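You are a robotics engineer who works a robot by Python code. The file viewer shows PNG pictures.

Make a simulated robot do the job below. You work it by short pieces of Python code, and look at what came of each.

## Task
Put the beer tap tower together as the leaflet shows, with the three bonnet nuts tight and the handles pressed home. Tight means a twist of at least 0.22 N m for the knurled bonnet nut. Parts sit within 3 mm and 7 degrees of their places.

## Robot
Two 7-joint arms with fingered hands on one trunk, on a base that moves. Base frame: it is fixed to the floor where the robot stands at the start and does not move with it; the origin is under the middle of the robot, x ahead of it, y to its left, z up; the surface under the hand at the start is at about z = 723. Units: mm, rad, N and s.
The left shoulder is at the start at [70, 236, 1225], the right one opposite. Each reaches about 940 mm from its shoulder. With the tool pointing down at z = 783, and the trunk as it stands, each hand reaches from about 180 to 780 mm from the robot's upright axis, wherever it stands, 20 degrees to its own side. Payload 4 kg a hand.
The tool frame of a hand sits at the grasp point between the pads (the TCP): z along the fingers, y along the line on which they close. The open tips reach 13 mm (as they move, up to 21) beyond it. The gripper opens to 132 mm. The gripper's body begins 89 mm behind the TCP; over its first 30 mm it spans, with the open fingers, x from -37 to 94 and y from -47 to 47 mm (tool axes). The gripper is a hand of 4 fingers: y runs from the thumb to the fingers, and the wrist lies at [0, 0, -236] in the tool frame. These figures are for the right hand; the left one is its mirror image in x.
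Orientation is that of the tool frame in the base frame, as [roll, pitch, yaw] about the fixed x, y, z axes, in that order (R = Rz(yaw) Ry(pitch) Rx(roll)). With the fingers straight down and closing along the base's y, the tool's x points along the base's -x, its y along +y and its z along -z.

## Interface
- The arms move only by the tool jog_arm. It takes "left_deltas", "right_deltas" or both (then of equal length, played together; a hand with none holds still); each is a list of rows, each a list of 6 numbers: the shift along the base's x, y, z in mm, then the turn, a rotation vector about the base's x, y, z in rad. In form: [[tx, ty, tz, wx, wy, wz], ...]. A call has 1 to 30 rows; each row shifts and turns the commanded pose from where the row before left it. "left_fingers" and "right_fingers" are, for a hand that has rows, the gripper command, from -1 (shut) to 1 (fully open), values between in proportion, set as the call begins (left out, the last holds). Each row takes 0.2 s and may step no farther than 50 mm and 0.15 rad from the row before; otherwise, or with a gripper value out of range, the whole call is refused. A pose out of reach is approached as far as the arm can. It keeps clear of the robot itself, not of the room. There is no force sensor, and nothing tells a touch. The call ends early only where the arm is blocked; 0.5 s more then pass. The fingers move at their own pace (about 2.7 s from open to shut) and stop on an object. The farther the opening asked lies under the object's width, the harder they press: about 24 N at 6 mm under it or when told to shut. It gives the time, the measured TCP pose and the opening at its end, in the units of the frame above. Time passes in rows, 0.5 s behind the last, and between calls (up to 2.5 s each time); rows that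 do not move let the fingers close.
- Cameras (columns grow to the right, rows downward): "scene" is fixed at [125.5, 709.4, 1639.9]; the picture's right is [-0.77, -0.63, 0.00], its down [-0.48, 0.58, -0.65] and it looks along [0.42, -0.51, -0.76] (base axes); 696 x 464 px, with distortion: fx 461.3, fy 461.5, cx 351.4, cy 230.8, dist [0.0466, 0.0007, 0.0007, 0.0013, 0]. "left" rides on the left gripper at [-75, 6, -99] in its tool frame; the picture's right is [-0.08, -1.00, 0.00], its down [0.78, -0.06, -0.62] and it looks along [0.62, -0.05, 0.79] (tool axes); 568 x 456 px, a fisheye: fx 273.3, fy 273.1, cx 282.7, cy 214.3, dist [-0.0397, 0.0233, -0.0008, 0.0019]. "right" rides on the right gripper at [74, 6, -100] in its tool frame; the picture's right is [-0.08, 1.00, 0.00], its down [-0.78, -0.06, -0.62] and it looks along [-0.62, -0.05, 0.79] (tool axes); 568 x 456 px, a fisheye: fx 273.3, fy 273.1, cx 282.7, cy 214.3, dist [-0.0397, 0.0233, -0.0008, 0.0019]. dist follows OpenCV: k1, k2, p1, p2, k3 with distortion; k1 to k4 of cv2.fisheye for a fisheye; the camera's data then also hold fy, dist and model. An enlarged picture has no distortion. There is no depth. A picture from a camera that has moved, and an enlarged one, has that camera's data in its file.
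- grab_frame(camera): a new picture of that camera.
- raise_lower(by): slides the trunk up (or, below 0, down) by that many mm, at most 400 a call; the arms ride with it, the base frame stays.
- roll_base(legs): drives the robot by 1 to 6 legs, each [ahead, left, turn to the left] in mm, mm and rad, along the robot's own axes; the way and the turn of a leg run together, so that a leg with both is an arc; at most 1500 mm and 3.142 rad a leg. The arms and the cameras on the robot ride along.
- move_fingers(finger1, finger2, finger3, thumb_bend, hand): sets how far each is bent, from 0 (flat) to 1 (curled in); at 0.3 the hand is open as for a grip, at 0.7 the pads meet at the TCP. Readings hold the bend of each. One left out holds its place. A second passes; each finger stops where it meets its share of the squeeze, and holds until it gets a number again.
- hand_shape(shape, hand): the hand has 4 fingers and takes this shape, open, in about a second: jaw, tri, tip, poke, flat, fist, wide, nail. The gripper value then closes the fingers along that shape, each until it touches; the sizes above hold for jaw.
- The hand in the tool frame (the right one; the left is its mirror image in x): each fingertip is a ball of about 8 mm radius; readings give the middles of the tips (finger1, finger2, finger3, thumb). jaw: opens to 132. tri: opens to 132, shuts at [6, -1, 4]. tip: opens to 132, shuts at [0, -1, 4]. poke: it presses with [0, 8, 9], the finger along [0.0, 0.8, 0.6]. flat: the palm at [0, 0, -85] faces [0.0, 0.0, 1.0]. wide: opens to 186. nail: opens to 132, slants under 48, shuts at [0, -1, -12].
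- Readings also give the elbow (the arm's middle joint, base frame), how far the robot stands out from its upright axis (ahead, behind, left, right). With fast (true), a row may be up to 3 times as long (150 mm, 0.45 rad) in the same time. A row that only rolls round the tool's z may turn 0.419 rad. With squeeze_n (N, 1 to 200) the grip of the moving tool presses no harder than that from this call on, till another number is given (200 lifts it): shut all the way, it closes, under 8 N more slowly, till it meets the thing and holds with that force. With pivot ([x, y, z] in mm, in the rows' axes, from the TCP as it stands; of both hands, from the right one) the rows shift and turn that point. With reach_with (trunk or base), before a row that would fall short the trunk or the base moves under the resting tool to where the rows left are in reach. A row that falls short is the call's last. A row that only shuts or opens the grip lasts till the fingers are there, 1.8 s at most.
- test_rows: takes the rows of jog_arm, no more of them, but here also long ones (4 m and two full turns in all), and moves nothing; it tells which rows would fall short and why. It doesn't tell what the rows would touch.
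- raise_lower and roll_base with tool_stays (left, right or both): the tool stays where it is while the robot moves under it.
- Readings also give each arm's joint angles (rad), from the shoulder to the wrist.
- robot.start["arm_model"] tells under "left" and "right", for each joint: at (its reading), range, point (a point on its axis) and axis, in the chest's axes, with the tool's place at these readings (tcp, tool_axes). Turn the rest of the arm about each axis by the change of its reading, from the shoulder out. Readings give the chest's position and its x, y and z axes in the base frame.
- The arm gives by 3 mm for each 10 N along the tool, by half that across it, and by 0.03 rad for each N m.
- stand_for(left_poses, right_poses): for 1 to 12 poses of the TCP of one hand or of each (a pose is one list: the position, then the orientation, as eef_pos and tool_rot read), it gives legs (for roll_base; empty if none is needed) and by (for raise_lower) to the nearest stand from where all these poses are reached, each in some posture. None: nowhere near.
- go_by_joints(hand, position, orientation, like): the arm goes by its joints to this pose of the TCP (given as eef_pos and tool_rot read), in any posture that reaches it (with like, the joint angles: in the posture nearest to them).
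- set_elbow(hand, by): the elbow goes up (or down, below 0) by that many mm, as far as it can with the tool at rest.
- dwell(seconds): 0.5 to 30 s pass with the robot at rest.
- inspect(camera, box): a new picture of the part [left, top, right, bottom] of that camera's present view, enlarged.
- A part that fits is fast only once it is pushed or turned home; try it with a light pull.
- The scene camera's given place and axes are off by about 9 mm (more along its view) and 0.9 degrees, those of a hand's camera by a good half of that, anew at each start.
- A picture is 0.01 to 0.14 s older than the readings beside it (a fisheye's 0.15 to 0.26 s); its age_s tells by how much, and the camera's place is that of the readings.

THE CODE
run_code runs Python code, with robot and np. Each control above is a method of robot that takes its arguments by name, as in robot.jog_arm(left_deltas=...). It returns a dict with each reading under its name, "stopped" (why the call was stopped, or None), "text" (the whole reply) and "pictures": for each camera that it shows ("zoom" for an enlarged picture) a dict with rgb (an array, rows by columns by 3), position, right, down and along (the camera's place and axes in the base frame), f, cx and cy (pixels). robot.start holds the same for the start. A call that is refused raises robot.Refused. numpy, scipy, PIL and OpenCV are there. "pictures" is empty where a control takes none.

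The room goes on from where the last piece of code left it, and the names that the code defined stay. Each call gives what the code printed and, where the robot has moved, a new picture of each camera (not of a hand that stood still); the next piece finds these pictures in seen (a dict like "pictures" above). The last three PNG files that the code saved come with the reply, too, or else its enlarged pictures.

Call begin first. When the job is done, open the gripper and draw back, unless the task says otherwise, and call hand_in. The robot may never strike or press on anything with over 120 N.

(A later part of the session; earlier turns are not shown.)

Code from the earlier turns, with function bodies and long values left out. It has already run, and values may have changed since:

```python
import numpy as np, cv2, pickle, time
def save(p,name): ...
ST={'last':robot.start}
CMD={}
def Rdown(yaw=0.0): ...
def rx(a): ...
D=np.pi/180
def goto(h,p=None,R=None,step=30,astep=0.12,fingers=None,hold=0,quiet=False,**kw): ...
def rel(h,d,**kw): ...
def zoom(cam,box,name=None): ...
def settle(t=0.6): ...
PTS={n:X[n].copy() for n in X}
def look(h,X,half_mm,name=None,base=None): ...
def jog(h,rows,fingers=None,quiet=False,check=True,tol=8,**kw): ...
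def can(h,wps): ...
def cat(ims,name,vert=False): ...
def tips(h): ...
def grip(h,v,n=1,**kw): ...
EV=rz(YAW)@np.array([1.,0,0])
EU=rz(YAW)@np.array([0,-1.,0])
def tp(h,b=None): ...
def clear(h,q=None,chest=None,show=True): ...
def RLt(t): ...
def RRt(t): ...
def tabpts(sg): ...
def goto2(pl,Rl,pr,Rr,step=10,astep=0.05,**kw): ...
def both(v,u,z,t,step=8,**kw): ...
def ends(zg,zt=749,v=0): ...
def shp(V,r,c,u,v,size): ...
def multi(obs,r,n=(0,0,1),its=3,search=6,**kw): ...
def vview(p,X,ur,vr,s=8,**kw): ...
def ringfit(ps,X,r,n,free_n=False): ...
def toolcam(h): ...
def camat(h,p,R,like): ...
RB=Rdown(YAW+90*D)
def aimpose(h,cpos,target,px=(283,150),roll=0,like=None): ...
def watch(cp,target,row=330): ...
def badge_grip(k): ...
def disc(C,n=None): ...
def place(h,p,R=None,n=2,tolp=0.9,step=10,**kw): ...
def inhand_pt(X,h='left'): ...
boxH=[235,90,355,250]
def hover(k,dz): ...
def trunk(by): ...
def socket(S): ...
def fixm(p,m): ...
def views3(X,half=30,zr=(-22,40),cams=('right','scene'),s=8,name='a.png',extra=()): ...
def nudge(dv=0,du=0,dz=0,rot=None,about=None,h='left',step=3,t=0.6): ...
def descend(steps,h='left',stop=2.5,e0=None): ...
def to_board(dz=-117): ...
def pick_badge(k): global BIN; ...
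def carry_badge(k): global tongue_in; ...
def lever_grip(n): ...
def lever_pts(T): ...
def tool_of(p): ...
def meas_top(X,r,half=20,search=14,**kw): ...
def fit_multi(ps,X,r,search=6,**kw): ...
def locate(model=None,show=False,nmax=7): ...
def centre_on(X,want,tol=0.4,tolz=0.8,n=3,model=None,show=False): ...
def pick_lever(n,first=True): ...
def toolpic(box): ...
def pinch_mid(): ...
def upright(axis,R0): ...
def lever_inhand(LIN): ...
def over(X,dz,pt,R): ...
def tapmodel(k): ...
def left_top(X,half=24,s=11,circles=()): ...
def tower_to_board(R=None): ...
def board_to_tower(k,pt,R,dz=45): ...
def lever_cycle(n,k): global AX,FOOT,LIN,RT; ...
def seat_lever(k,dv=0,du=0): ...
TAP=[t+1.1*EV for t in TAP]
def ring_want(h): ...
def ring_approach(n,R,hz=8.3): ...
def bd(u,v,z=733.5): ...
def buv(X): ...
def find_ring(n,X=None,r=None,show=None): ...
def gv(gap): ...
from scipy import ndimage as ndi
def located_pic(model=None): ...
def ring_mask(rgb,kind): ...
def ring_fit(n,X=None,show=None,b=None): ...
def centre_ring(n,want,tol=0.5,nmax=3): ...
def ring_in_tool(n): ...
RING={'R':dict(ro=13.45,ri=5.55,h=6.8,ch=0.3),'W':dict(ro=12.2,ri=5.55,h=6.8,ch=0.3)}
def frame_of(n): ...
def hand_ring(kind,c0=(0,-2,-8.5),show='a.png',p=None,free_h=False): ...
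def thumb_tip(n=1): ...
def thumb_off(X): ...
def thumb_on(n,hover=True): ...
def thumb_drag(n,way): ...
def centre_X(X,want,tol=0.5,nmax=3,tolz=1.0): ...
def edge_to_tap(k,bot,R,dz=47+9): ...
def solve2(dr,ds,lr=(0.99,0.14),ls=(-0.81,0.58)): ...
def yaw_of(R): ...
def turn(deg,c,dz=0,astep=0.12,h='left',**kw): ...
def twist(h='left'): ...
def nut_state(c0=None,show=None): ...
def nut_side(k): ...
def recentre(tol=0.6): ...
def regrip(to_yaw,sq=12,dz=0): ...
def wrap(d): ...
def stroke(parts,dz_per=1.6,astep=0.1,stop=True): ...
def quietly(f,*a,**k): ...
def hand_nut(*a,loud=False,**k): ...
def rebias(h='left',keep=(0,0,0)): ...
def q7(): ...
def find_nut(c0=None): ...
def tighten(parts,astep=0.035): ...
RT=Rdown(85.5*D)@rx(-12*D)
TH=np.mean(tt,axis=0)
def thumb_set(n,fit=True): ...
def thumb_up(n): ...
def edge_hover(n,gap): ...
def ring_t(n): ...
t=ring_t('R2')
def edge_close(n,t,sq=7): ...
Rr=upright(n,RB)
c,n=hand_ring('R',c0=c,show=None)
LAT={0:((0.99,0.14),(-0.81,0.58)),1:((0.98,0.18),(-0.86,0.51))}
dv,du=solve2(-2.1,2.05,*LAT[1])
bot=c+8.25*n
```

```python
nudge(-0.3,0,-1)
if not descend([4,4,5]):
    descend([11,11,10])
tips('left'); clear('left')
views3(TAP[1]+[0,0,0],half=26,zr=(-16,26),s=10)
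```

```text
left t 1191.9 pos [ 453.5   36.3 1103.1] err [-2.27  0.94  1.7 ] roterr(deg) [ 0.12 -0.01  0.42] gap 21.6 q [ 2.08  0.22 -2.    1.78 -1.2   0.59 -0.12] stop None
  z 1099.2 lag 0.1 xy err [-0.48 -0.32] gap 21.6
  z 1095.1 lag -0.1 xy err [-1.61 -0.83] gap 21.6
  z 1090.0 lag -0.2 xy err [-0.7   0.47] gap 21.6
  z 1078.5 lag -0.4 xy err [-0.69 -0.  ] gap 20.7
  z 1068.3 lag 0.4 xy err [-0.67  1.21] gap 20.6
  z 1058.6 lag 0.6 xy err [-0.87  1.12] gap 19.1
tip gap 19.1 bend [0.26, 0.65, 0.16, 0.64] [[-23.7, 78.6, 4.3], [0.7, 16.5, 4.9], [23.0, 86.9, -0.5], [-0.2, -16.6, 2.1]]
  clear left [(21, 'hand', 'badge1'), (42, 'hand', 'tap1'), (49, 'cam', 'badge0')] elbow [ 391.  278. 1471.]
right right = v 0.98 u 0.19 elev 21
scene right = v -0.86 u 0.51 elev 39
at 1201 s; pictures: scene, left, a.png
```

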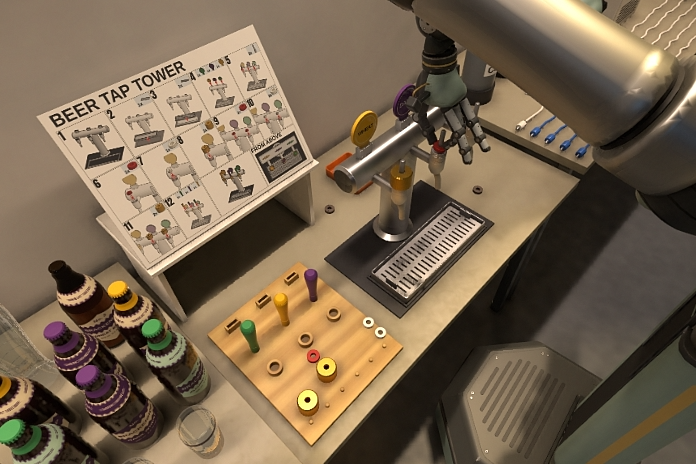

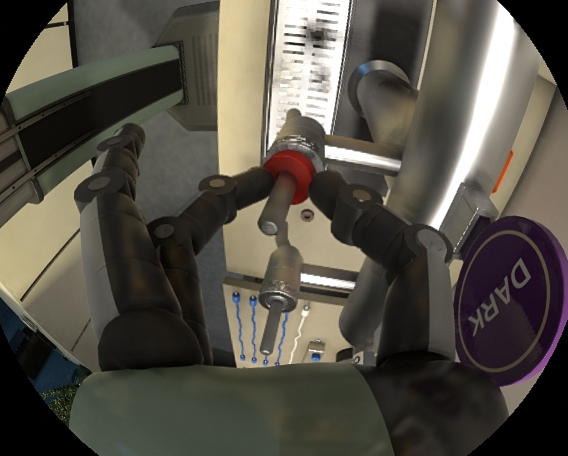

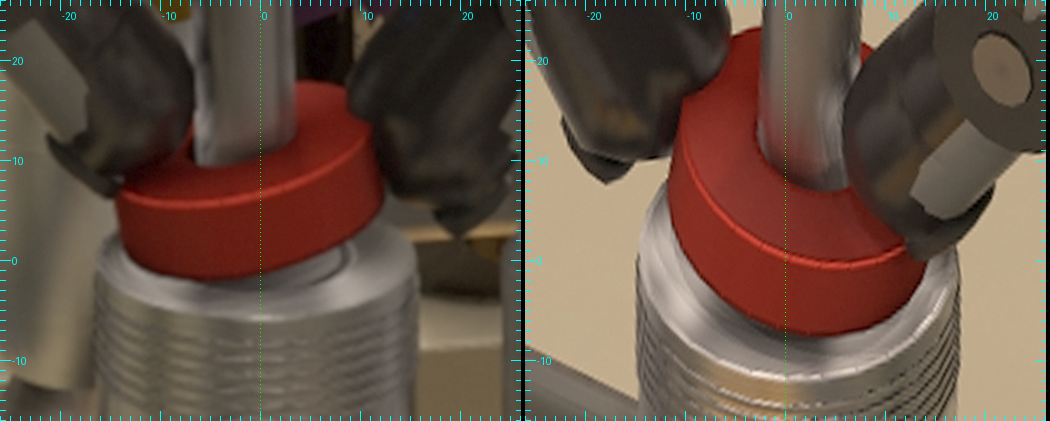

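```python
grip('left',gv(40),n=3,squeeze_n=12); tips('left')
rel('left',[0,0,70],step=14,quiet=True); settle(0.5)
views3(TAP[1]+[0,0,0],half=26,zr=(-20,56),s=8)
```

```text
tip gap 39.7 bend [0.02, 0.58, 0.04, 0.58] [[-23.5, 101.6, -12.3], [0.2, 27.6, 4.7], [23.1, 99.4, -9.5], [-0.5, -28.9, 4.5]]
right right = v 0.98 u 0.19 elev 21
scene right = v -0.86 u 0.51 elev 39
at 1205 s; pictures: scene, left, a.png
```

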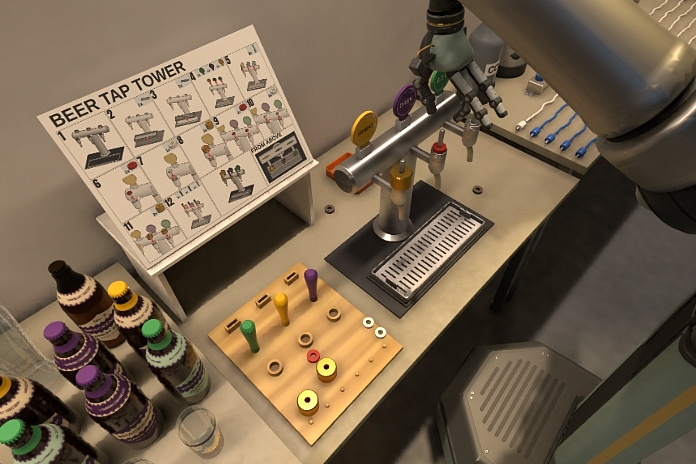

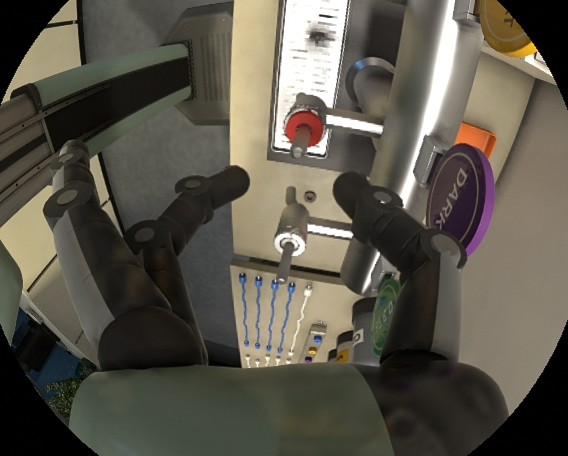

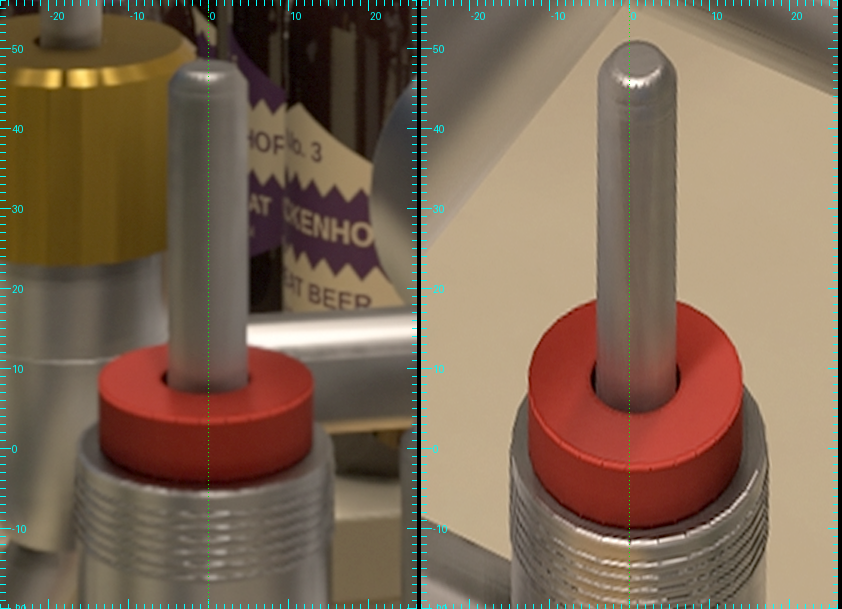

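```python
a,R=tp('right'); print([np.round(a+R@np.array(t_)) for t_ in ST['last']['right_fingertips']], a, R)
tower_to_board(RT); rebias()
grip('left',1.0,n=2,squeeze_n=20); tips('left')
thumb_set('R1'); rel('left',[0,0,-1.3],quiet=True); settle(0.5); thumb_off(PTS['R1'])
thumb_drag('R1',[(20,-18)]); thumb_off(PTS['R1']); p0=look('left',PTS['R1']+[0,0,4],30); save(p0,'a.png')
```

```text
[array([ 300., -249., 1101.]), array([ 304., -227., 1108.]), array([ 308., -205., 1114.]), array([ 451., -256., 1111.])] [ 376.46 -242.63 1113.91] [[-0.18 -0.98  0.07]
 [-0.94  0.19  0.28]
 [-0.29 -0.02 -0.96]]
left t 1211.5 pos [479.7 398.7 981.3] err [-0.3 -1.3  1.3] roterr(deg) [0.01 0.12 0.19] gap 39.7 q [ 1.97  0.88 -2.37  1.64 -1.25  0.34 -0.98] stop None
rebiased [479.04 398.59 981.09]
tip gap 131.9 bend [0.02, 0.3, 0.01, 0.3] [[-23.5, 101.6, -12.3], [-0.1, 74.0, 4.5], [23.4, 102.0, -12.0], [0.1, -76.1, 4.2]]
  locate [('N1', 0.04), ('N2', 0.04)] shift [-0.58 -0.4  -0.94] [-0.01  0.03  0.02]
  ring R1 [466.48 430.16 740.5 ] moved [0.94 0.18 0.  ] rms 0.05
left placed [393.41 435.27 774.94] err [-0.24 -0.63 -0.48] rot [0.04 0.02 0.19] cmd off [ 1.25 -1.47 -0.46]
  locate [('N1', 0.04), ('N2', 0.03)] shift [-0.37 -0.08 -0.01] [-0.    0.01  0.04]
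  thumb ball from ring top: u 0.4 v -0.6 z 14.4 cmd z 775.0 true z 774.9 [0.1, -76.1, 4.2]
  locate [('N1', 0.02), ('N2', 0.02)] shift [-0.17  0.11  0.11] [0.   0.01 0.02]
  thumb ball from ring top: u -1.1 v 0.4 z 11.7 cmd z 772.5 true z 772.2 [0.1, -76.1, 4.2]
  locate [('N1', 0.01), ('N2', 0.02)] shift [ 0.07  0.12 -0.05] [ 0.01 -0.    0.02]
  thumb ball from ring top: u 0.3 v 0.0 z 8.4 cmd z 769.4 true z 768.9 [0.1, -76.1, 4.2]
  locate [('N1', 0.01), ('N2', 0.0)] shift [ 0.44 -0.35 -0.02] [-0.01 -0.02  0.  ]
  thumb ball from ring top: u -0.1 v 1.1 z 7.0 cmd z 767.4 true z 767.3 [0.1, -76.1, 4.2]
  locate [('N2', 0.01)] shift [-0.02  0.44 -0.24] [0.02 0.   0.  ]
  thumb ball from ring top: u -0.0 v 1.2 z 7.0 cmd z 766.1 true z 766.9 [0.1, -76.1, 4.2]
  locate [('N2', 0.01)] shift [ 0.24 -0.57  0.11] [-0.02 -0.01 -0.  ]
  thumb ball from ring top: u -0.5 v 0.2 z 7.1 cmd z 766.1 true z 767.1 [-0.4, -75.3, 4.3]
at 1227 s; pictures: scene, left, a.png
```

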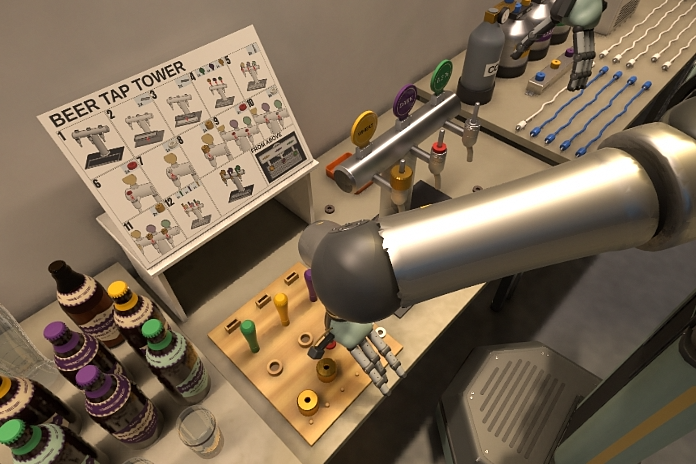

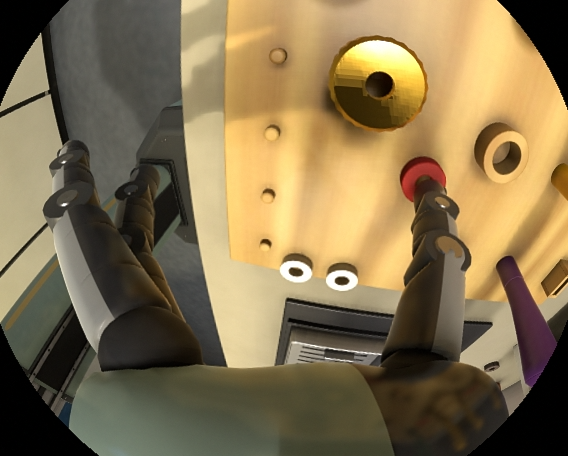

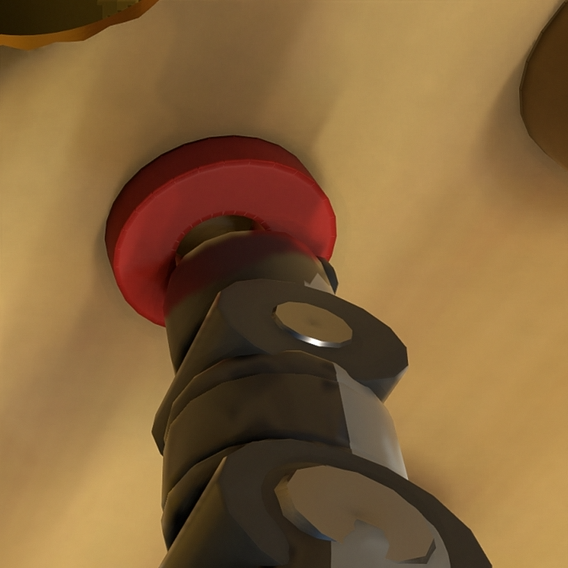

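```python
thumb_up('R1'); b,a,R=located_pic(); PTS['R1']=ring_fit('R1',X=PTS['R1']-4*EU-2*EV,b=b); print(buv(PTS['R1']))
TH0=TH.copy(); TH=TH0+np.array([0,-1.5,0])
thumb_set('R1',fit=False); rel('left',[0,0,-1.0],quiet=True); settle(0.5); thumb_off(PTS['R1'])
thumb_drag('R1',[(65,-17)]); thumb_off(PTS['R1']); p0=look('left',PTS['R1']+[0,0,4],30); save(p0,'a.png')
```

```text
locate [('N2', 0.01)] shift [-0.18 -0.26  0.01] [-0.01  0.01 -0.  ]
  ring R1 [458.02 385.74 740.5 ] moved [-0.79  0.12  0.  ] rms 0.04
[ 15.94 -20.8 ]
left placed [384.04 391.67 777.34] err [0.32 0.08 1.61] rot [0.06 0.09 0.25] cmd off [ 1.   -0.82  1.13]
  locate [('N2', 0.01)] shift [-0.28 -0.32  0.01] [-0.01  0.01 -0.  ]
  thumb ball from ring top: u -0.1 v -0.0 z 16.5 cmd z 776.9 true z 777.3 [-0.3, -75.7, 3.0]
  locate [('N2', 0.01)] shift [ 0.37 -0.44  0.13] [-0.02 -0.01 -0.  ]
  thumb ball from ring top: u -0.4 v 0.5 z 11.3 cmd z 772.6 true z 772.1 [-0.3, -75.7, 3.0]
  locate [('N2', 0.01)] shift [ 0.47 -0.11  0.09] [-0.   -0.02  0.  ]
  thumb ball from ring top: u -0.1 v -0.1 z 9.9 cmd z 769.9 true z 770.7 [-0.3, -75.7, 3.0]
  locate: nothing seen
  thumb ball from ring top: u -1.1 v 0.8 z 7.1 cmd z 767.9 true z 767.9 [-0.3, -75.7, 3.0]
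  locate [('N2', 0.0)] shift [-0.06  0.02 -0.02] [ 0.  0. -0.]
  thumb ball from ring top: u 0.1 v 0.3 z 6.3 cmd z 766.9 true z 766.8 [-0.3, -75.7, 3.0]
  locate: nothing seen
  thumb ball from ring top: u -0.7 v -0.8 z 7.1 cmd z 766.9 true z 767.5 [-0.3, -74.3, 4.3]
at 1238 s; pictures: scene, left, a.png
```

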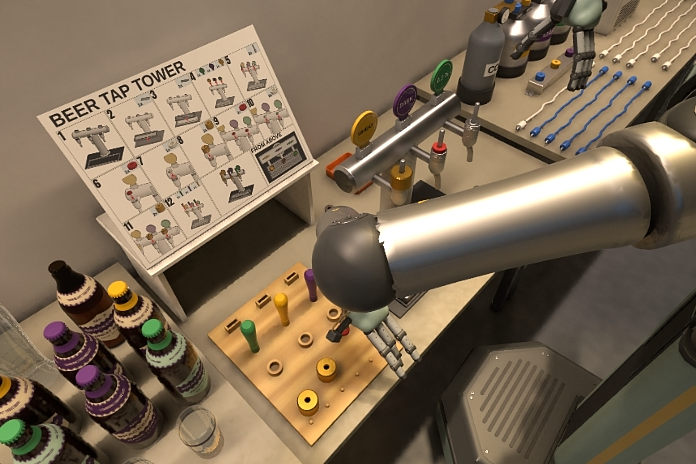

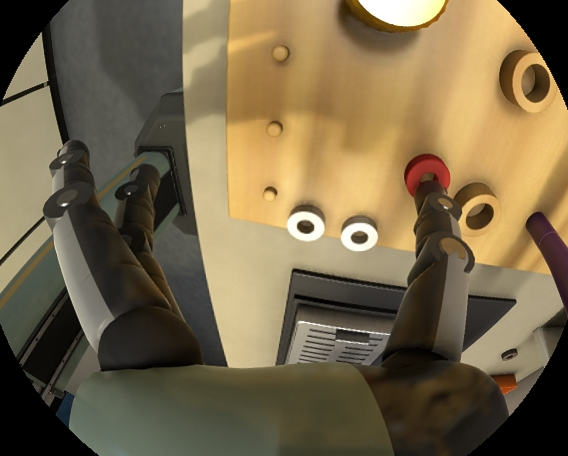

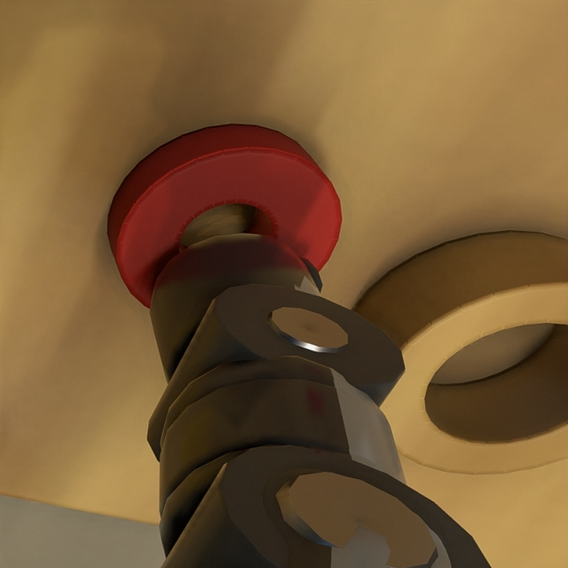

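```python
def refit(n,guess):
    thumb_up(n); b,a,R=located_pic(); PTS[n]=ring_fit(n,X=guess,b=b,show='b.png'); print(n,buv(PTS[n]))
refit('R1',PTS['R1']-5*EU)
quietly(thumb_set,'R1',fit=False); rel('left',[0,0,-0.6],quiet=True)
thumb_drag('R1',[(100,-16)]); refit('R1',PTS['R1']-3*EU)
quietly(thumb_set,'R1',fit=False); rel('left',[0,0,-0.6],quiet=True)
thumb_drag('R1',[(111.5,-15)]); refit('R1',PTS['R1']-2*EU)
```

```text
locate: nothing seen
  ring R1 [455.35 342.44 740.5 ] moved [-2.99  0.93  0.  ] rms 0.04
R1 [ 59.31 -20.05]
  locate: nothing seen
  ring R1 [454.8  306.13 740.5 ] moved [-1.64  1.57  0.  ] rms 0.04
R1 [ 95.56 -17.76]
  locate: nothing seen
  ring R1 [455.93 293.67 740.5 ] moved [-0.53  1.66  0.  ] rms 0.03
R1 [107.89 -15.66]
at 1258 s; pictures: scene, left, b.png
```

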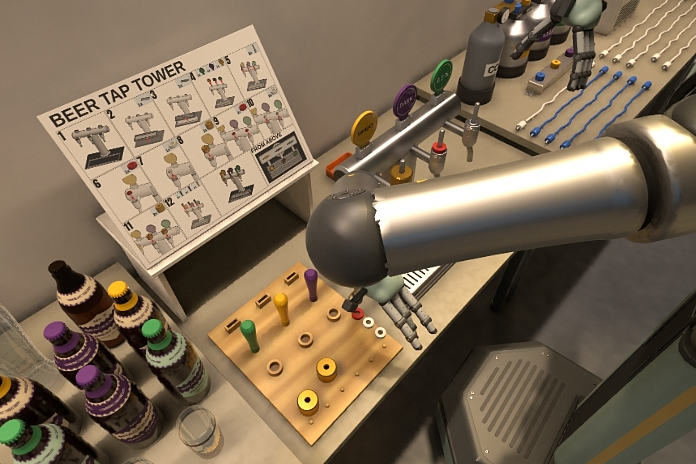

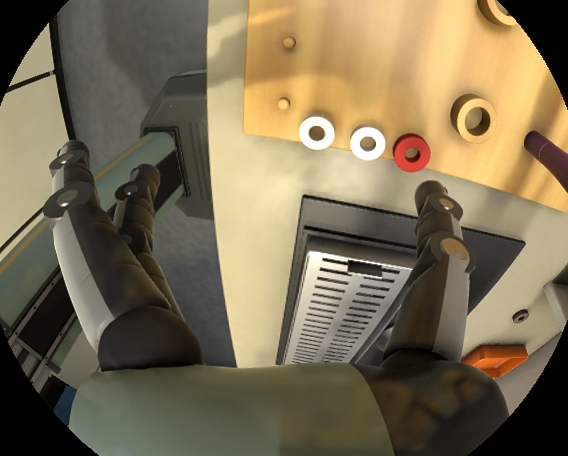

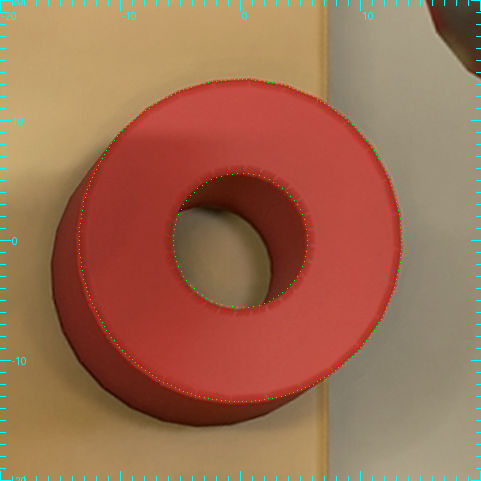

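```python
RE=Rdown(10*D)@rx(-9*D); wantE=np.array([0,-0.7,2.3])
print(can('left',[(over(TAP[2],dz,np.array([0,0,10.]),RB@rx(-a*D)),RB@rx(-a*D)) for dz in (70,5) for a in (9,13)]))
def edge_close(n,t,sq=4.5):
    w=wantE[2]; e=t-wantE; d=CMD['left'][1]@e
    rel('left',[0.5*d[0],0.5*d[1],d[2]+1.0],step=2.5,quiet=True); settle(0.5); t=ring_t(n)
    for i in range(4):
        z0=zoom('left',boxH); rel('left',[0,0,-0.8],quiet=True); settle(0.5); z1=zoom('left',boxH)
        g0,g1=[cv2.cvtColor(np.asarray(z['rgb']).astype(np.uint8),cv2.COLOR_RGB2GRAY).astype(np.float32)[0:240,100:500] for z in (z0,z1)]
        sh=cv2.phaseCorrelate(ndi.gaussian_filter(g0,2),ndi.gaussian_filter(g1,2),cv2.createHanningWindow((400,240),cv2.CV_32F))[0]; t=ring_t(n); print('   picture shift',np.round(sh,1))
        if (sh[1]<1.2 and t[2]<w+1.3) or t[2]<w-0.9: break
    rel('left',[0,0,0.8],quiet=True)
    grip('left',-1,n=2,squeeze_n=sq); tips('left'); z0=zoom('left',boxH)
    rel('left',[0,0,16],step=8,quiet=True); settle(0.5); tips('left'); z1=zoom('left',boxH)
    jog('left',[[0,0,8,0,0,0],[0,0,-8,0,0,0],[8,0,0,0,0,0],[-8,0,0,0,0,0]],quiet=True)
    settle(0.5); tips('left'); z2=zoom('left',boxH); cat([z0,z1,z2],'a.png')
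edge_hover('R1',35); t=ring_t('R1'); clear('left')
edge_close('R1',t)
c,n=hand_ring('R',c0=(0,0,2.5),show='b.png')
```

```text
True
rebiased [454.49 294.62 773.04]
  locate: nothing seen
  ring R1 [455.16 293.58 740.5 ] moved [-0.77 -0.09  0.  ] rms 0.04
left placed [455.03 292.96 753.41] err [-0.07 -0.95 -0.47] rot [-0.08  0.16  0.17] cmd off [-0.02 -0.02 -0.02]
  locate: nothing seen
  ring R1 [456.02 292.58 740.5 ] moved [ 0.87 -0.99  0.  ] rms 0.03
  in tool [-0.95 -2.57 12.66]
  locate: nothing seen
  ring R1 [455.41 293.66 740.5 ] moved [0.25 0.08 0.  ] rms 0.06
  in tool [ 0.28 -1.95 11.57]
  locate: nothing seen
  in tool [-0.2  -1.28  5.23] z 745.9 cmd 746.5
  clear left [(37, 'fore', 'tap0'), (38, 'hand', 'tap0'), (45, 'fore', 'spout0')] elbow [ 354.  414. 1255.]
  locate: nothing seen
  in tool [ 1.05 -0.78  2.78] z 743.4 cmd 744.5
  locate: nothing seen
  in tool [-0.21 -0.49  1.59] z 742.1 cmd 743.7
   picture shift [5.1 4.1]
  locate: nothing seen
  in tool [ 0.45 -0.78  1.33] z 741.9 cmd 742.9
   picture shift [1.3 5. ]
tip gap 24.2 bend [0.09, 0.64, 0.09, 0.62] [[-23.5, 94.9, -4.6], [0.1, 18.4, 5.3], [23.6, 95.0, -4.4], [-0.7, -21.2, 3.6]]
tip gap 23.1 bend [0.19, 0.64, 0.19, 0.63] [[-22.9, 86.0, -0.5], [0.1, 18.4, 5.3], [23.3, 85.3, 0.3], [-0.7, -21.2, 3.6]]
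tip gap 23.1 bend [0.19, 0.64, 0.19, 0.63] [[-22.7, 85.2, -0.1], [0.1, 18.4, 5.3], [23.3, 85.3, 0.3], [-0.7, -21.2, 3.6]]
  held ring top [-0.35 -0.17  1.76] axis tilt deg [ 0.53 -7.79] h 8.25 rms 0.063
at 1276 s; pictures: scene, left, a.png, b.png
```

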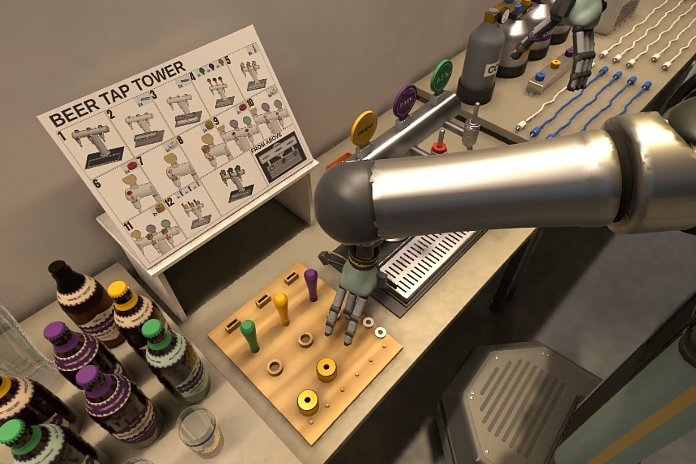

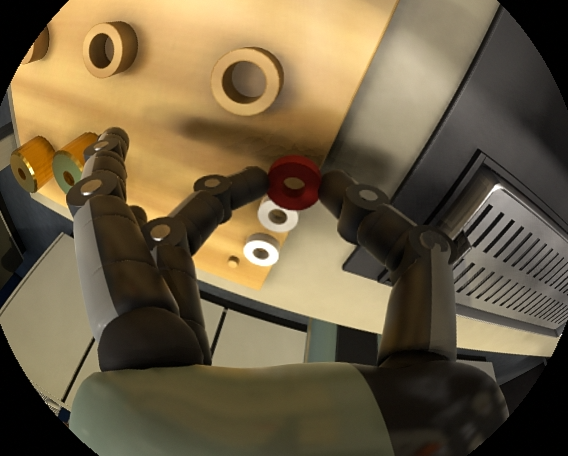

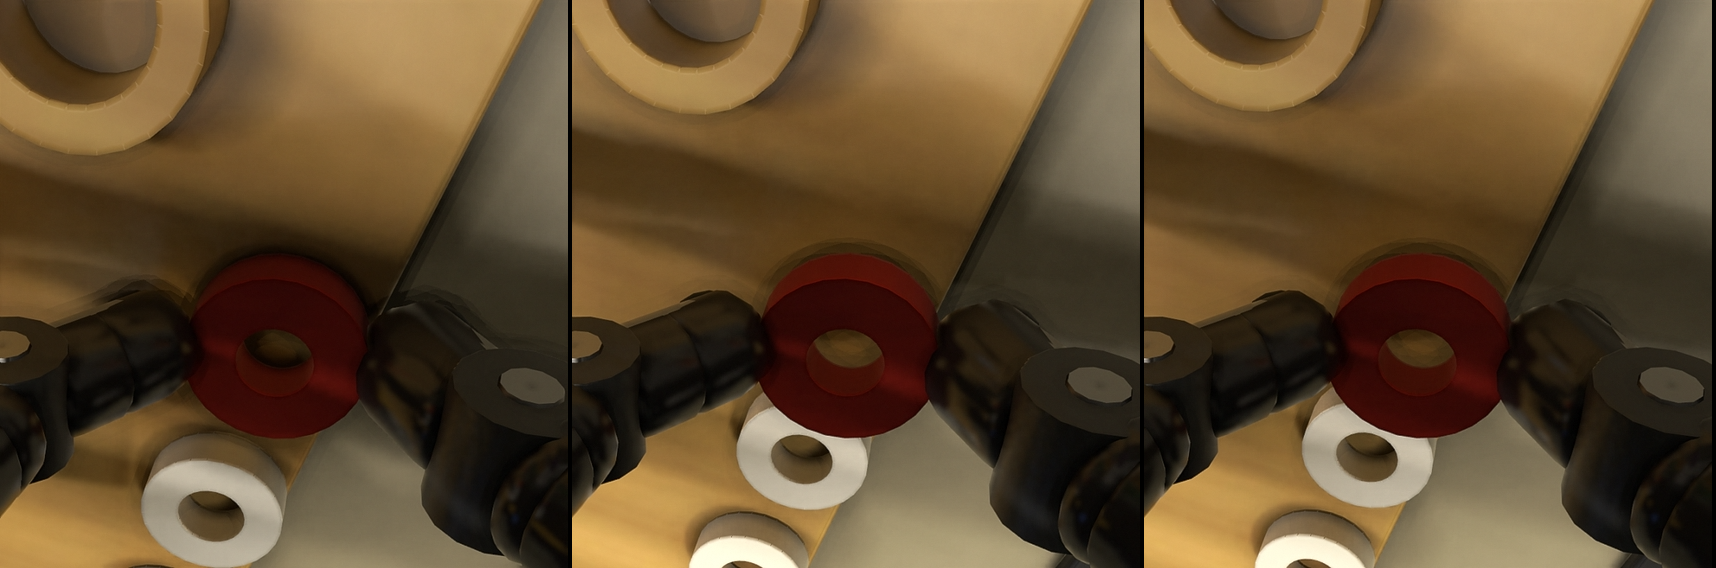

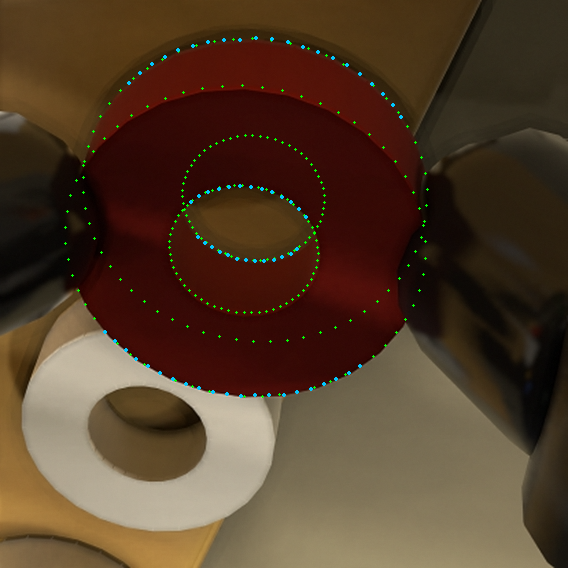

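```python
bot=c+8.25*n; Rr=upright(n,RB)
edge_to_tap(2,bot,Rr); clear('left')
c,n=hand_ring('R',c0=c,show=None); print('axis in base',(tp('left')[1]@n)/D)
views3(TAP[2]+[0,0,47],half=22,zr=(-14,28),s=12)
```

```text
left t 1289.6 pos [ 443.1  -82.3 1103.6] err [ 0.07  1.56 -1.62] roterr(deg) [-0.23  0.16 -0.06] gap 22.2 q [ 2.06 -0.07 -1.94  1.58 -1.17  0.61  0.01] stop None
tip gap 22.2 bend [0.21, 0.63, 0.21, 0.63] [[-22.6, 83.7, 0.9], [-0.3, 19.1, 4.3], [22.8, 84.0, 0.8], [-0.7, -21.2, 3.6]]
  clear left [(60, 'hand', 'badge2'), (81, 'cam', 'badge1'), (85, 'hand', 'tap2')] elbow [ 380.  178. 1494.]
  held ring top [-0.34  0.32  2.1 ] axis tilt deg [ 0.02 -9.66] h 8.25 rms 0.066
axis in base [  1.65   0.1  -57.27]
right right = v 0.96 u 0.26 elev 21
scene right = v -0.90 u 0.44 elev 33
at 1290 s; pictures: scene, left, a.png
```

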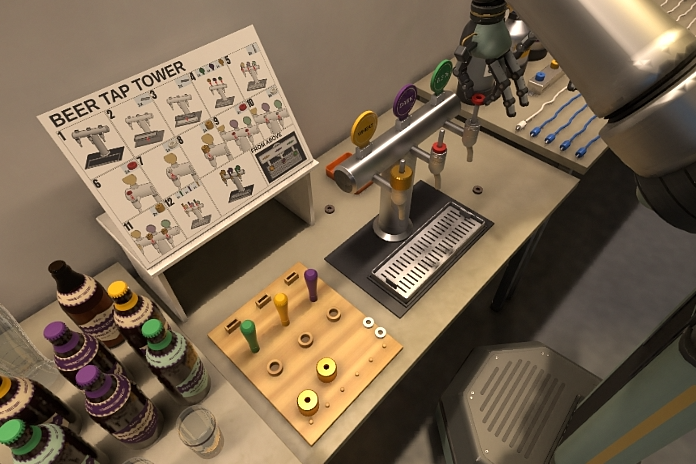

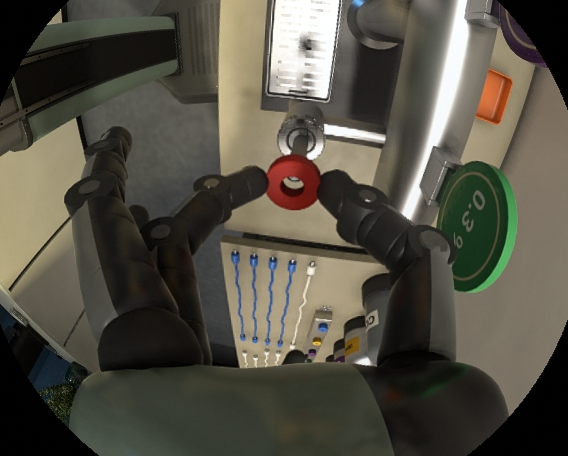

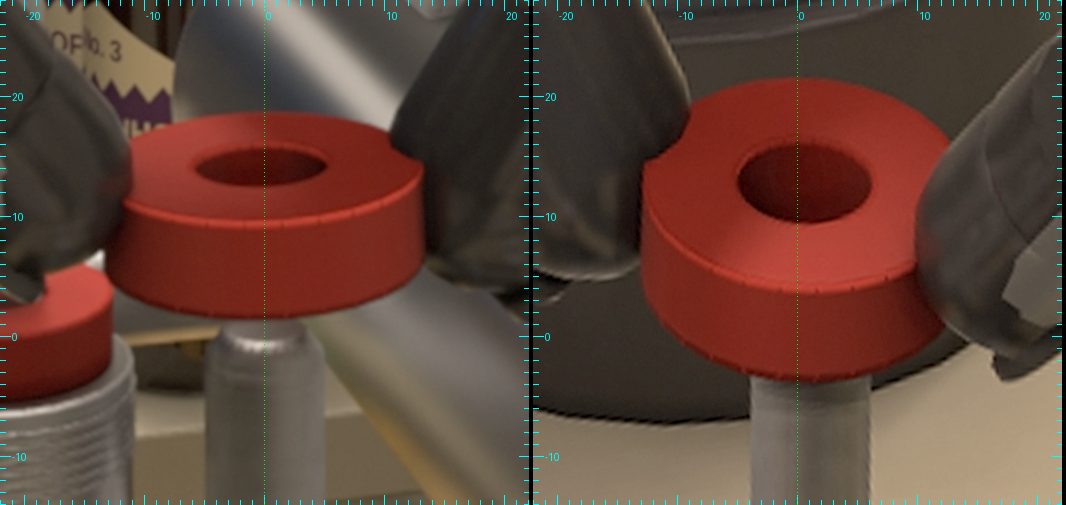

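```python
LAT[2]=((0.96,0.26),(-0.90,0.44))
dv,du=solve2(0.1,-0.65,*LAT[2]); bot=c+8.25*n
nudge(dv,du,-2,rot=[0,1.2,0],about=bot)
if not descend([4,4,5]):
    descend([16,16])
tips('left'); clear('left')
views3(TAP[2]+[0,0,0],half=26,zr=(-16,26),s=10)
```

```text
part is off by v 0.32 u -0.81
left t 1290.8 pos [ 443.9  -83.7 1101.9] err [ 1.04  0.94 -1.31] roterr(deg) [ 0.19 -0.15  0.29] gap 22.2 q [ 2.05 -0.08 -1.94  1.56 -1.17  0.63 -0.  ] stop None
  z 1098.1 lag 0.3 xy err [1.54 2.38] gap 22.2
  z 1094.0 lag 0.2 xy err [1.2  1.02] gap 22.2
  z 1089.9 lag 1.1 xy err [1.68 1.73] gap 22.2
  z 1072.9 lag -1.0 xy err [0.61 1.6 ] gap 22.2
  z 1056.4 lag -1.5 xy err [1.77 2.04] gap 22.2
tip gap 22.2 bend [0.21, 0.63, 0.21, 0.63] [[-22.6, 83.7, 0.9], [-0.3, 19.1, 4.3], [22.8, 84.0, 0.8], [-0.7, -21.2, 3.6]]
  clear left [(22, 'hand', 'badge2'), (39, 'hand', 'tap2'), (50, 'cam', 'badge1')] elbow [ 392.  169. 1464.]
right right = v 0.96 u 0.26 elev 29
scene right = v -0.90 u 0.44 elev 36
at 1299 s; pictures: scene, left, a.png
```

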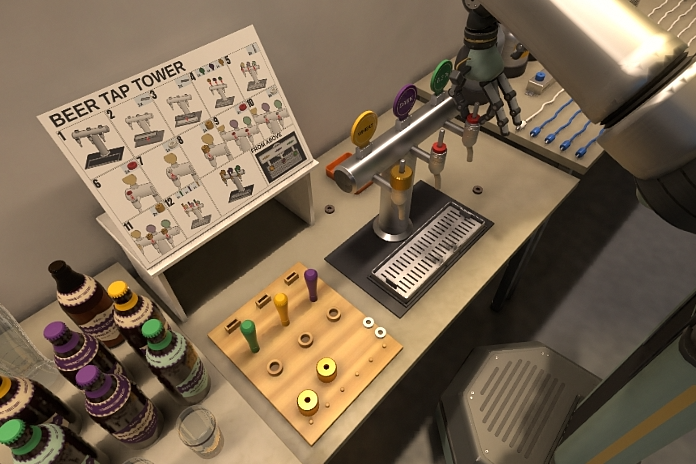

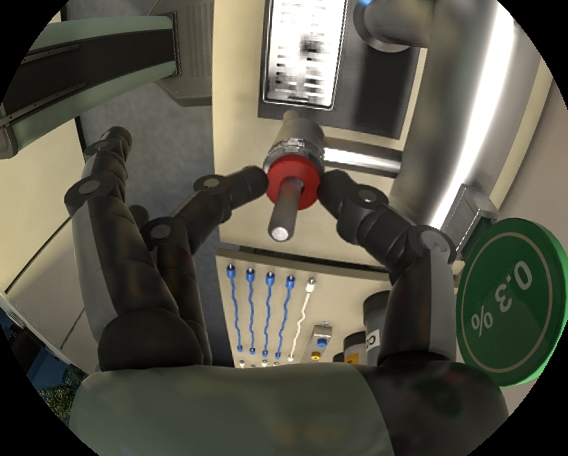

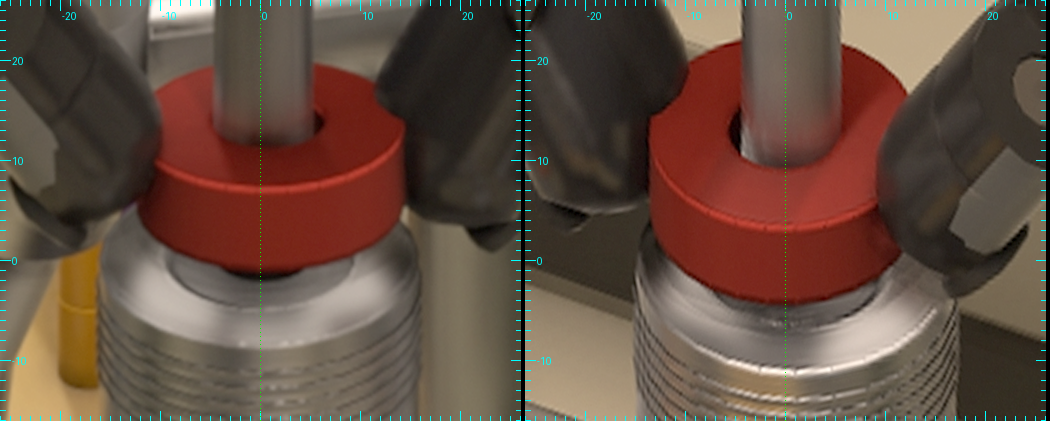

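```python
nudge(-0.7,0,-1.0)
grip('left',gv(40),n=3,squeeze_n=12)
rel('left',[0,0,70],step=14,quiet=True); settle(0.5)
views3(TAP[2]+[0,0,0],half=26,zr=(-20,56),s=8,name='c.png')
def tower_to_edge():
    p=CMD['left'][0]; z=max(p[2],1135)
    goto('left',[p[0]-8,p[1],z],RB,step=25,quiet=True); goto('left',[435,320,z],RB,step=40,quiet=True); goto('left',[430,330,960],Rdown(45*D)@rx(-5*D),step=35,quiet=True)
tower_to_edge()
RE=Rdown(5*D)@rx(-9*D); wantE=np.array([0,0.0,2.0])
edge_hover('W1',33); t=ring_t('W1'); clear('left'); save(zoom('left',boxH),'a.png')
```

```text
left t 1300.1 pos [ 443.6  -83.3 1055.4] err [ 1.44  1.29 -1.81] roterr(deg) [ 0.19 -0.15  0.29] gap 22.4 q [ 1.97 -0.09 -1.98  1.55 -1.13  0.55  0.01] stop None
right right = v 0.96 u 0.26 elev 29
scene right = v -0.90 u 0.44 elev 36
rebiased [422.89 299.44 771.26]
  locate [('N2', 0.01)] shift [0.24 0.47 0.38] [ 0.04 -0.   -0.02]
  ring W1 [422.91 296.   740.44] moved [-0.03 -0.97  0.  ] rms 0.12
left placed [424.99 297.14 753.4 ] err [ 2.06  1.45 -0.02] rot [-0.    0.23  0.32] cmd off [ 0. -0. -0.]
  locate: nothing seen
  ring W1 [423.46 296.89 740.44] moved [0.55 0.89 0.  ] rms 0.17
  in tool [ 1.5  -2.17 12.79]
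  locate: nothing seen
  ring W1 [423.4  296.05 740.44] moved [0.49 0.05 0.  ] rms 0.19
  in tool [-0.27 -1.02  9.79]
  locate: nothing seen
  in tool [0.12 0.17 6.36] z 746.7 cmd 747.1
  clear left [(45, 'fore', 'tap0'), (46, 'hand', 'tap0'), (52, 'fore', 'spout0')] elbow [ 342.  432. 1253.]
at 1318 s; pictures: scene, left, c.png, b.png, a.png
```

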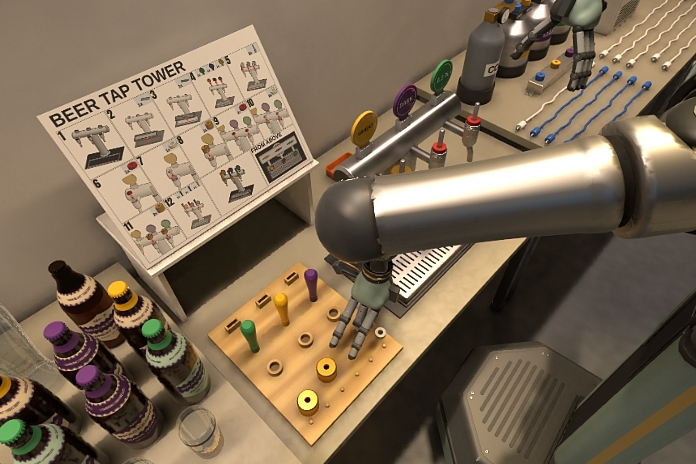

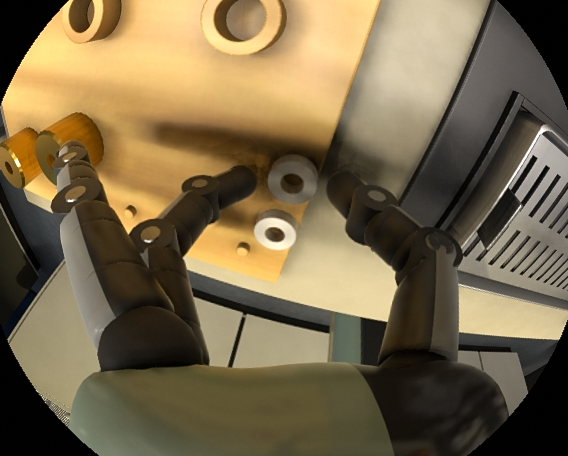

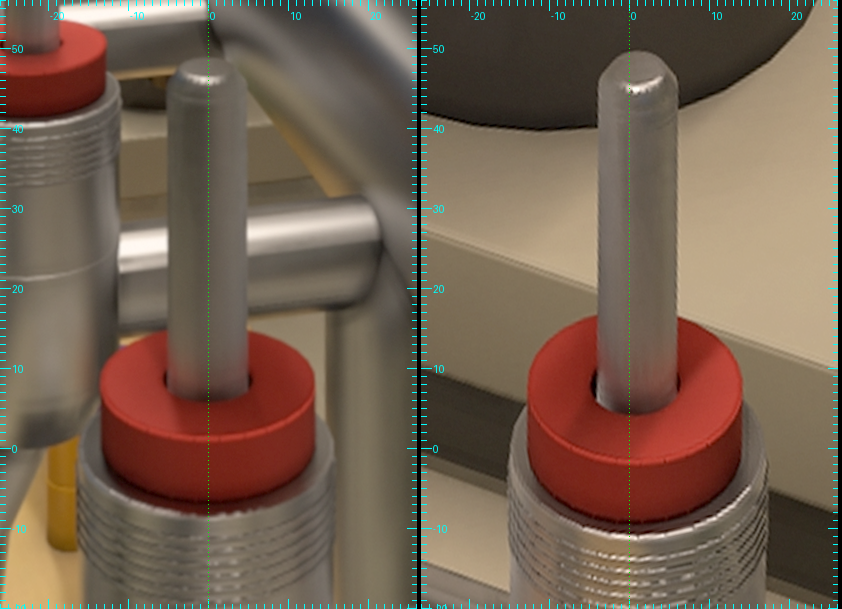

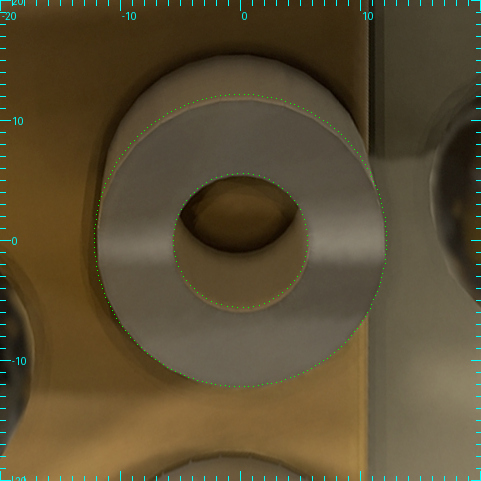

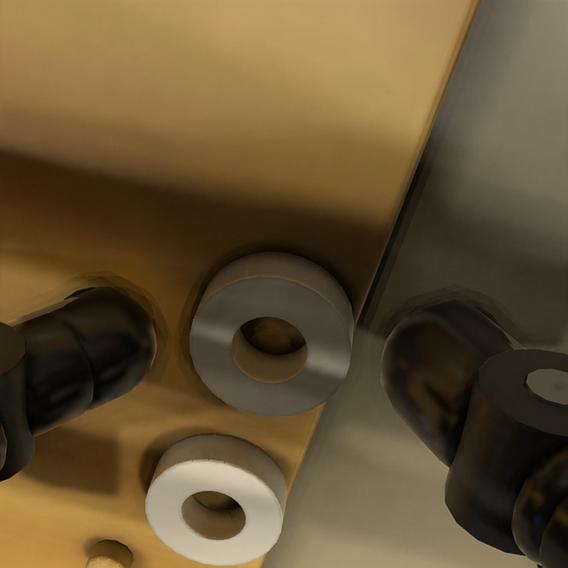

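```python
wantE=np.array([0,1.0,2.0])
edge_close('W1',t,sq=5)
RING['W']['h']=8.0
c,n=hand_ring('W',c0=(0,0,2.0),show='b.png')
```

```text
locate: nothing seen
  in tool [-0.78  0.79  1.85] z 742.1 cmd 743.6
  locate: nothing seen
  in tool [0.6  1.22 2.33] z 742.5 cmd 742.8
   picture shift [-0.7 -0.1]
tip gap 21.9 bend [0.07, 0.64, 0.07, 0.64] [[-23.0, 97.3, -6.4], [0.5, 18.5, 4.6], [23.5, 97.5, -7.5], [0.5, -18.1, 2.8]]
tip gap 21.6 bend [0.22, 0.63, 0.16, 0.64] [[-22.9, 83.2, 0.2], [0.5, 18.5, 4.6], [22.8, 85.7, -0.7], [0.5, -18.1, 2.8]]
tip gap 21.6 bend [0.22, 0.63, 0.16, 0.64] [[-22.9, 83.2, 0.2], [0.5, 18.5, 4.6], [22.8, 85.7, -0.7], [0.5, -18.1, 2.8]]
  held ring top [0.78 1.77 3.45] axis tilt deg [ 0.27 -9.81] h 8.00 rms 0.093
at 1325 s; pictures: scene, left, a.png, b.png
```

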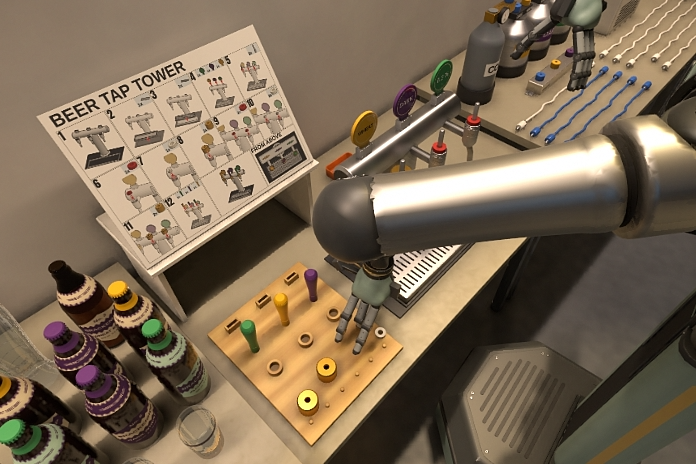

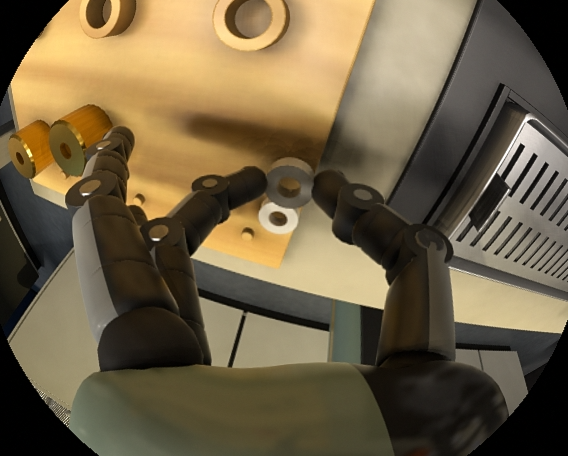

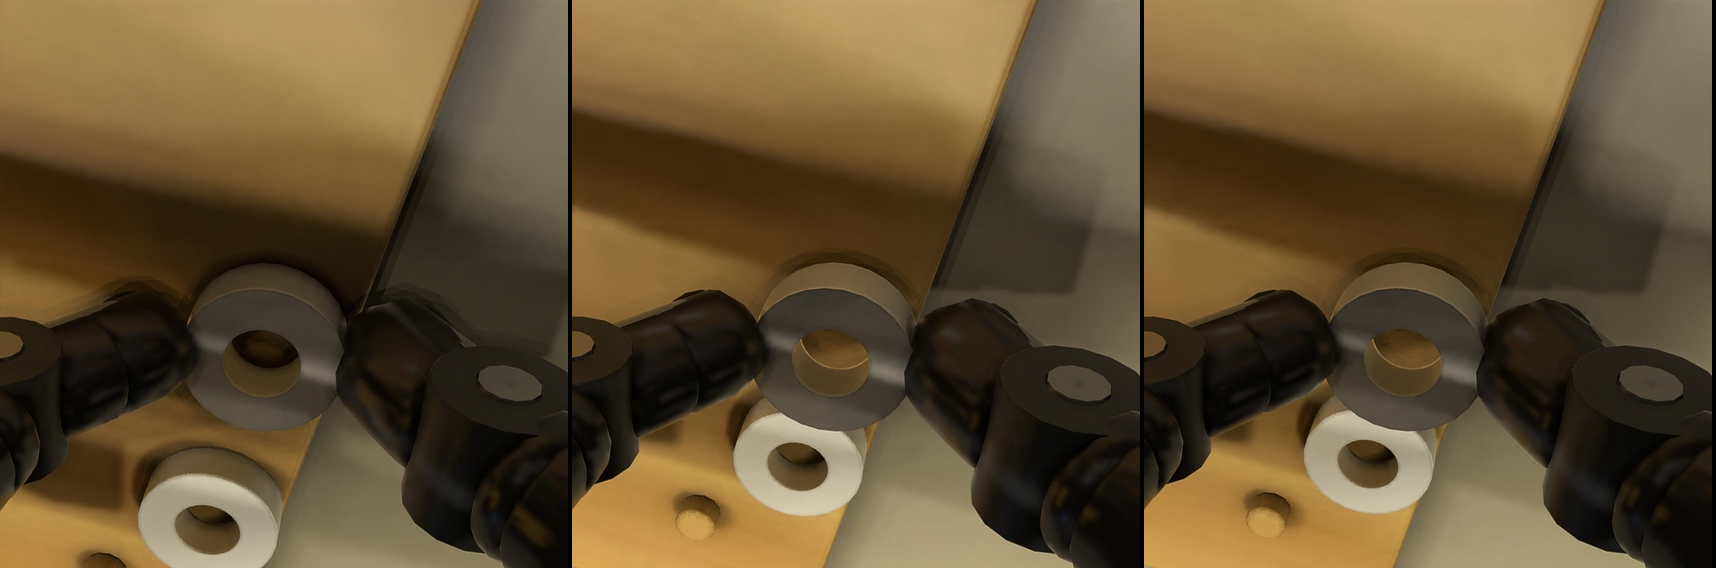

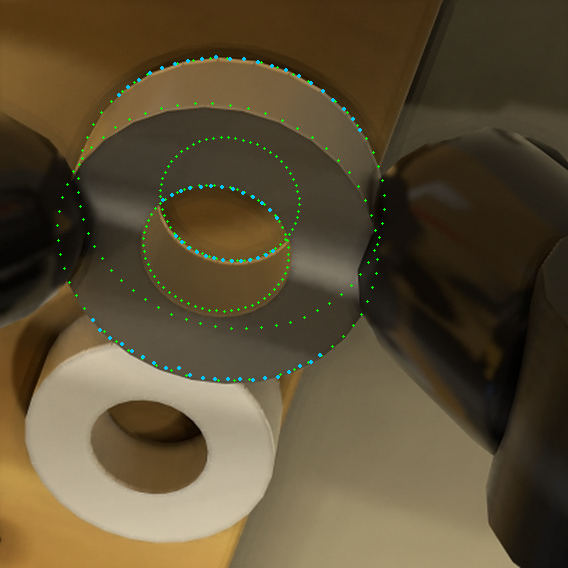

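```python
RING['W']['ro']=12.0
c=np.array([0.1,1.7,2.3]); bot=c+8*n; Rr=upright(n,RB)
edge_to_tap(1,bot,Rr); clear('left')
views3(TAP[1]+[0,0,47],half=22,zr=(-14,28),s=12)
```

```text
left t 1337.8 pos [ 455.6   33.7 1102.5] err [ 1.14 -2.44 -2.68] roterr(deg) [0.14 0.05 0.27] gap 20.4 q [ 2.08  0.22 -2.    1.78 -1.19  0.59 -0.12] stop None
tip gap 20.4 bend [0.22, 0.64, 0.16, 0.65] [[-23.3, 81.8, 1.7], [0.5, 18.5, 4.6], [22.8, 85.7, -0.7], [-0.2, -17.9, 4.2]]
  clear left [(55, 'hand', 'badge1'), (78, 'cam', 'badge0'), (85, 'cam', 'badge1')] elbow [ 379.  279. 1500.]
right right = v 0.98 u 0.18 elev 15
scene right = v -0.86 u 0.51 elev 37
at 1338 s; pictures: scene, left, a.png
```

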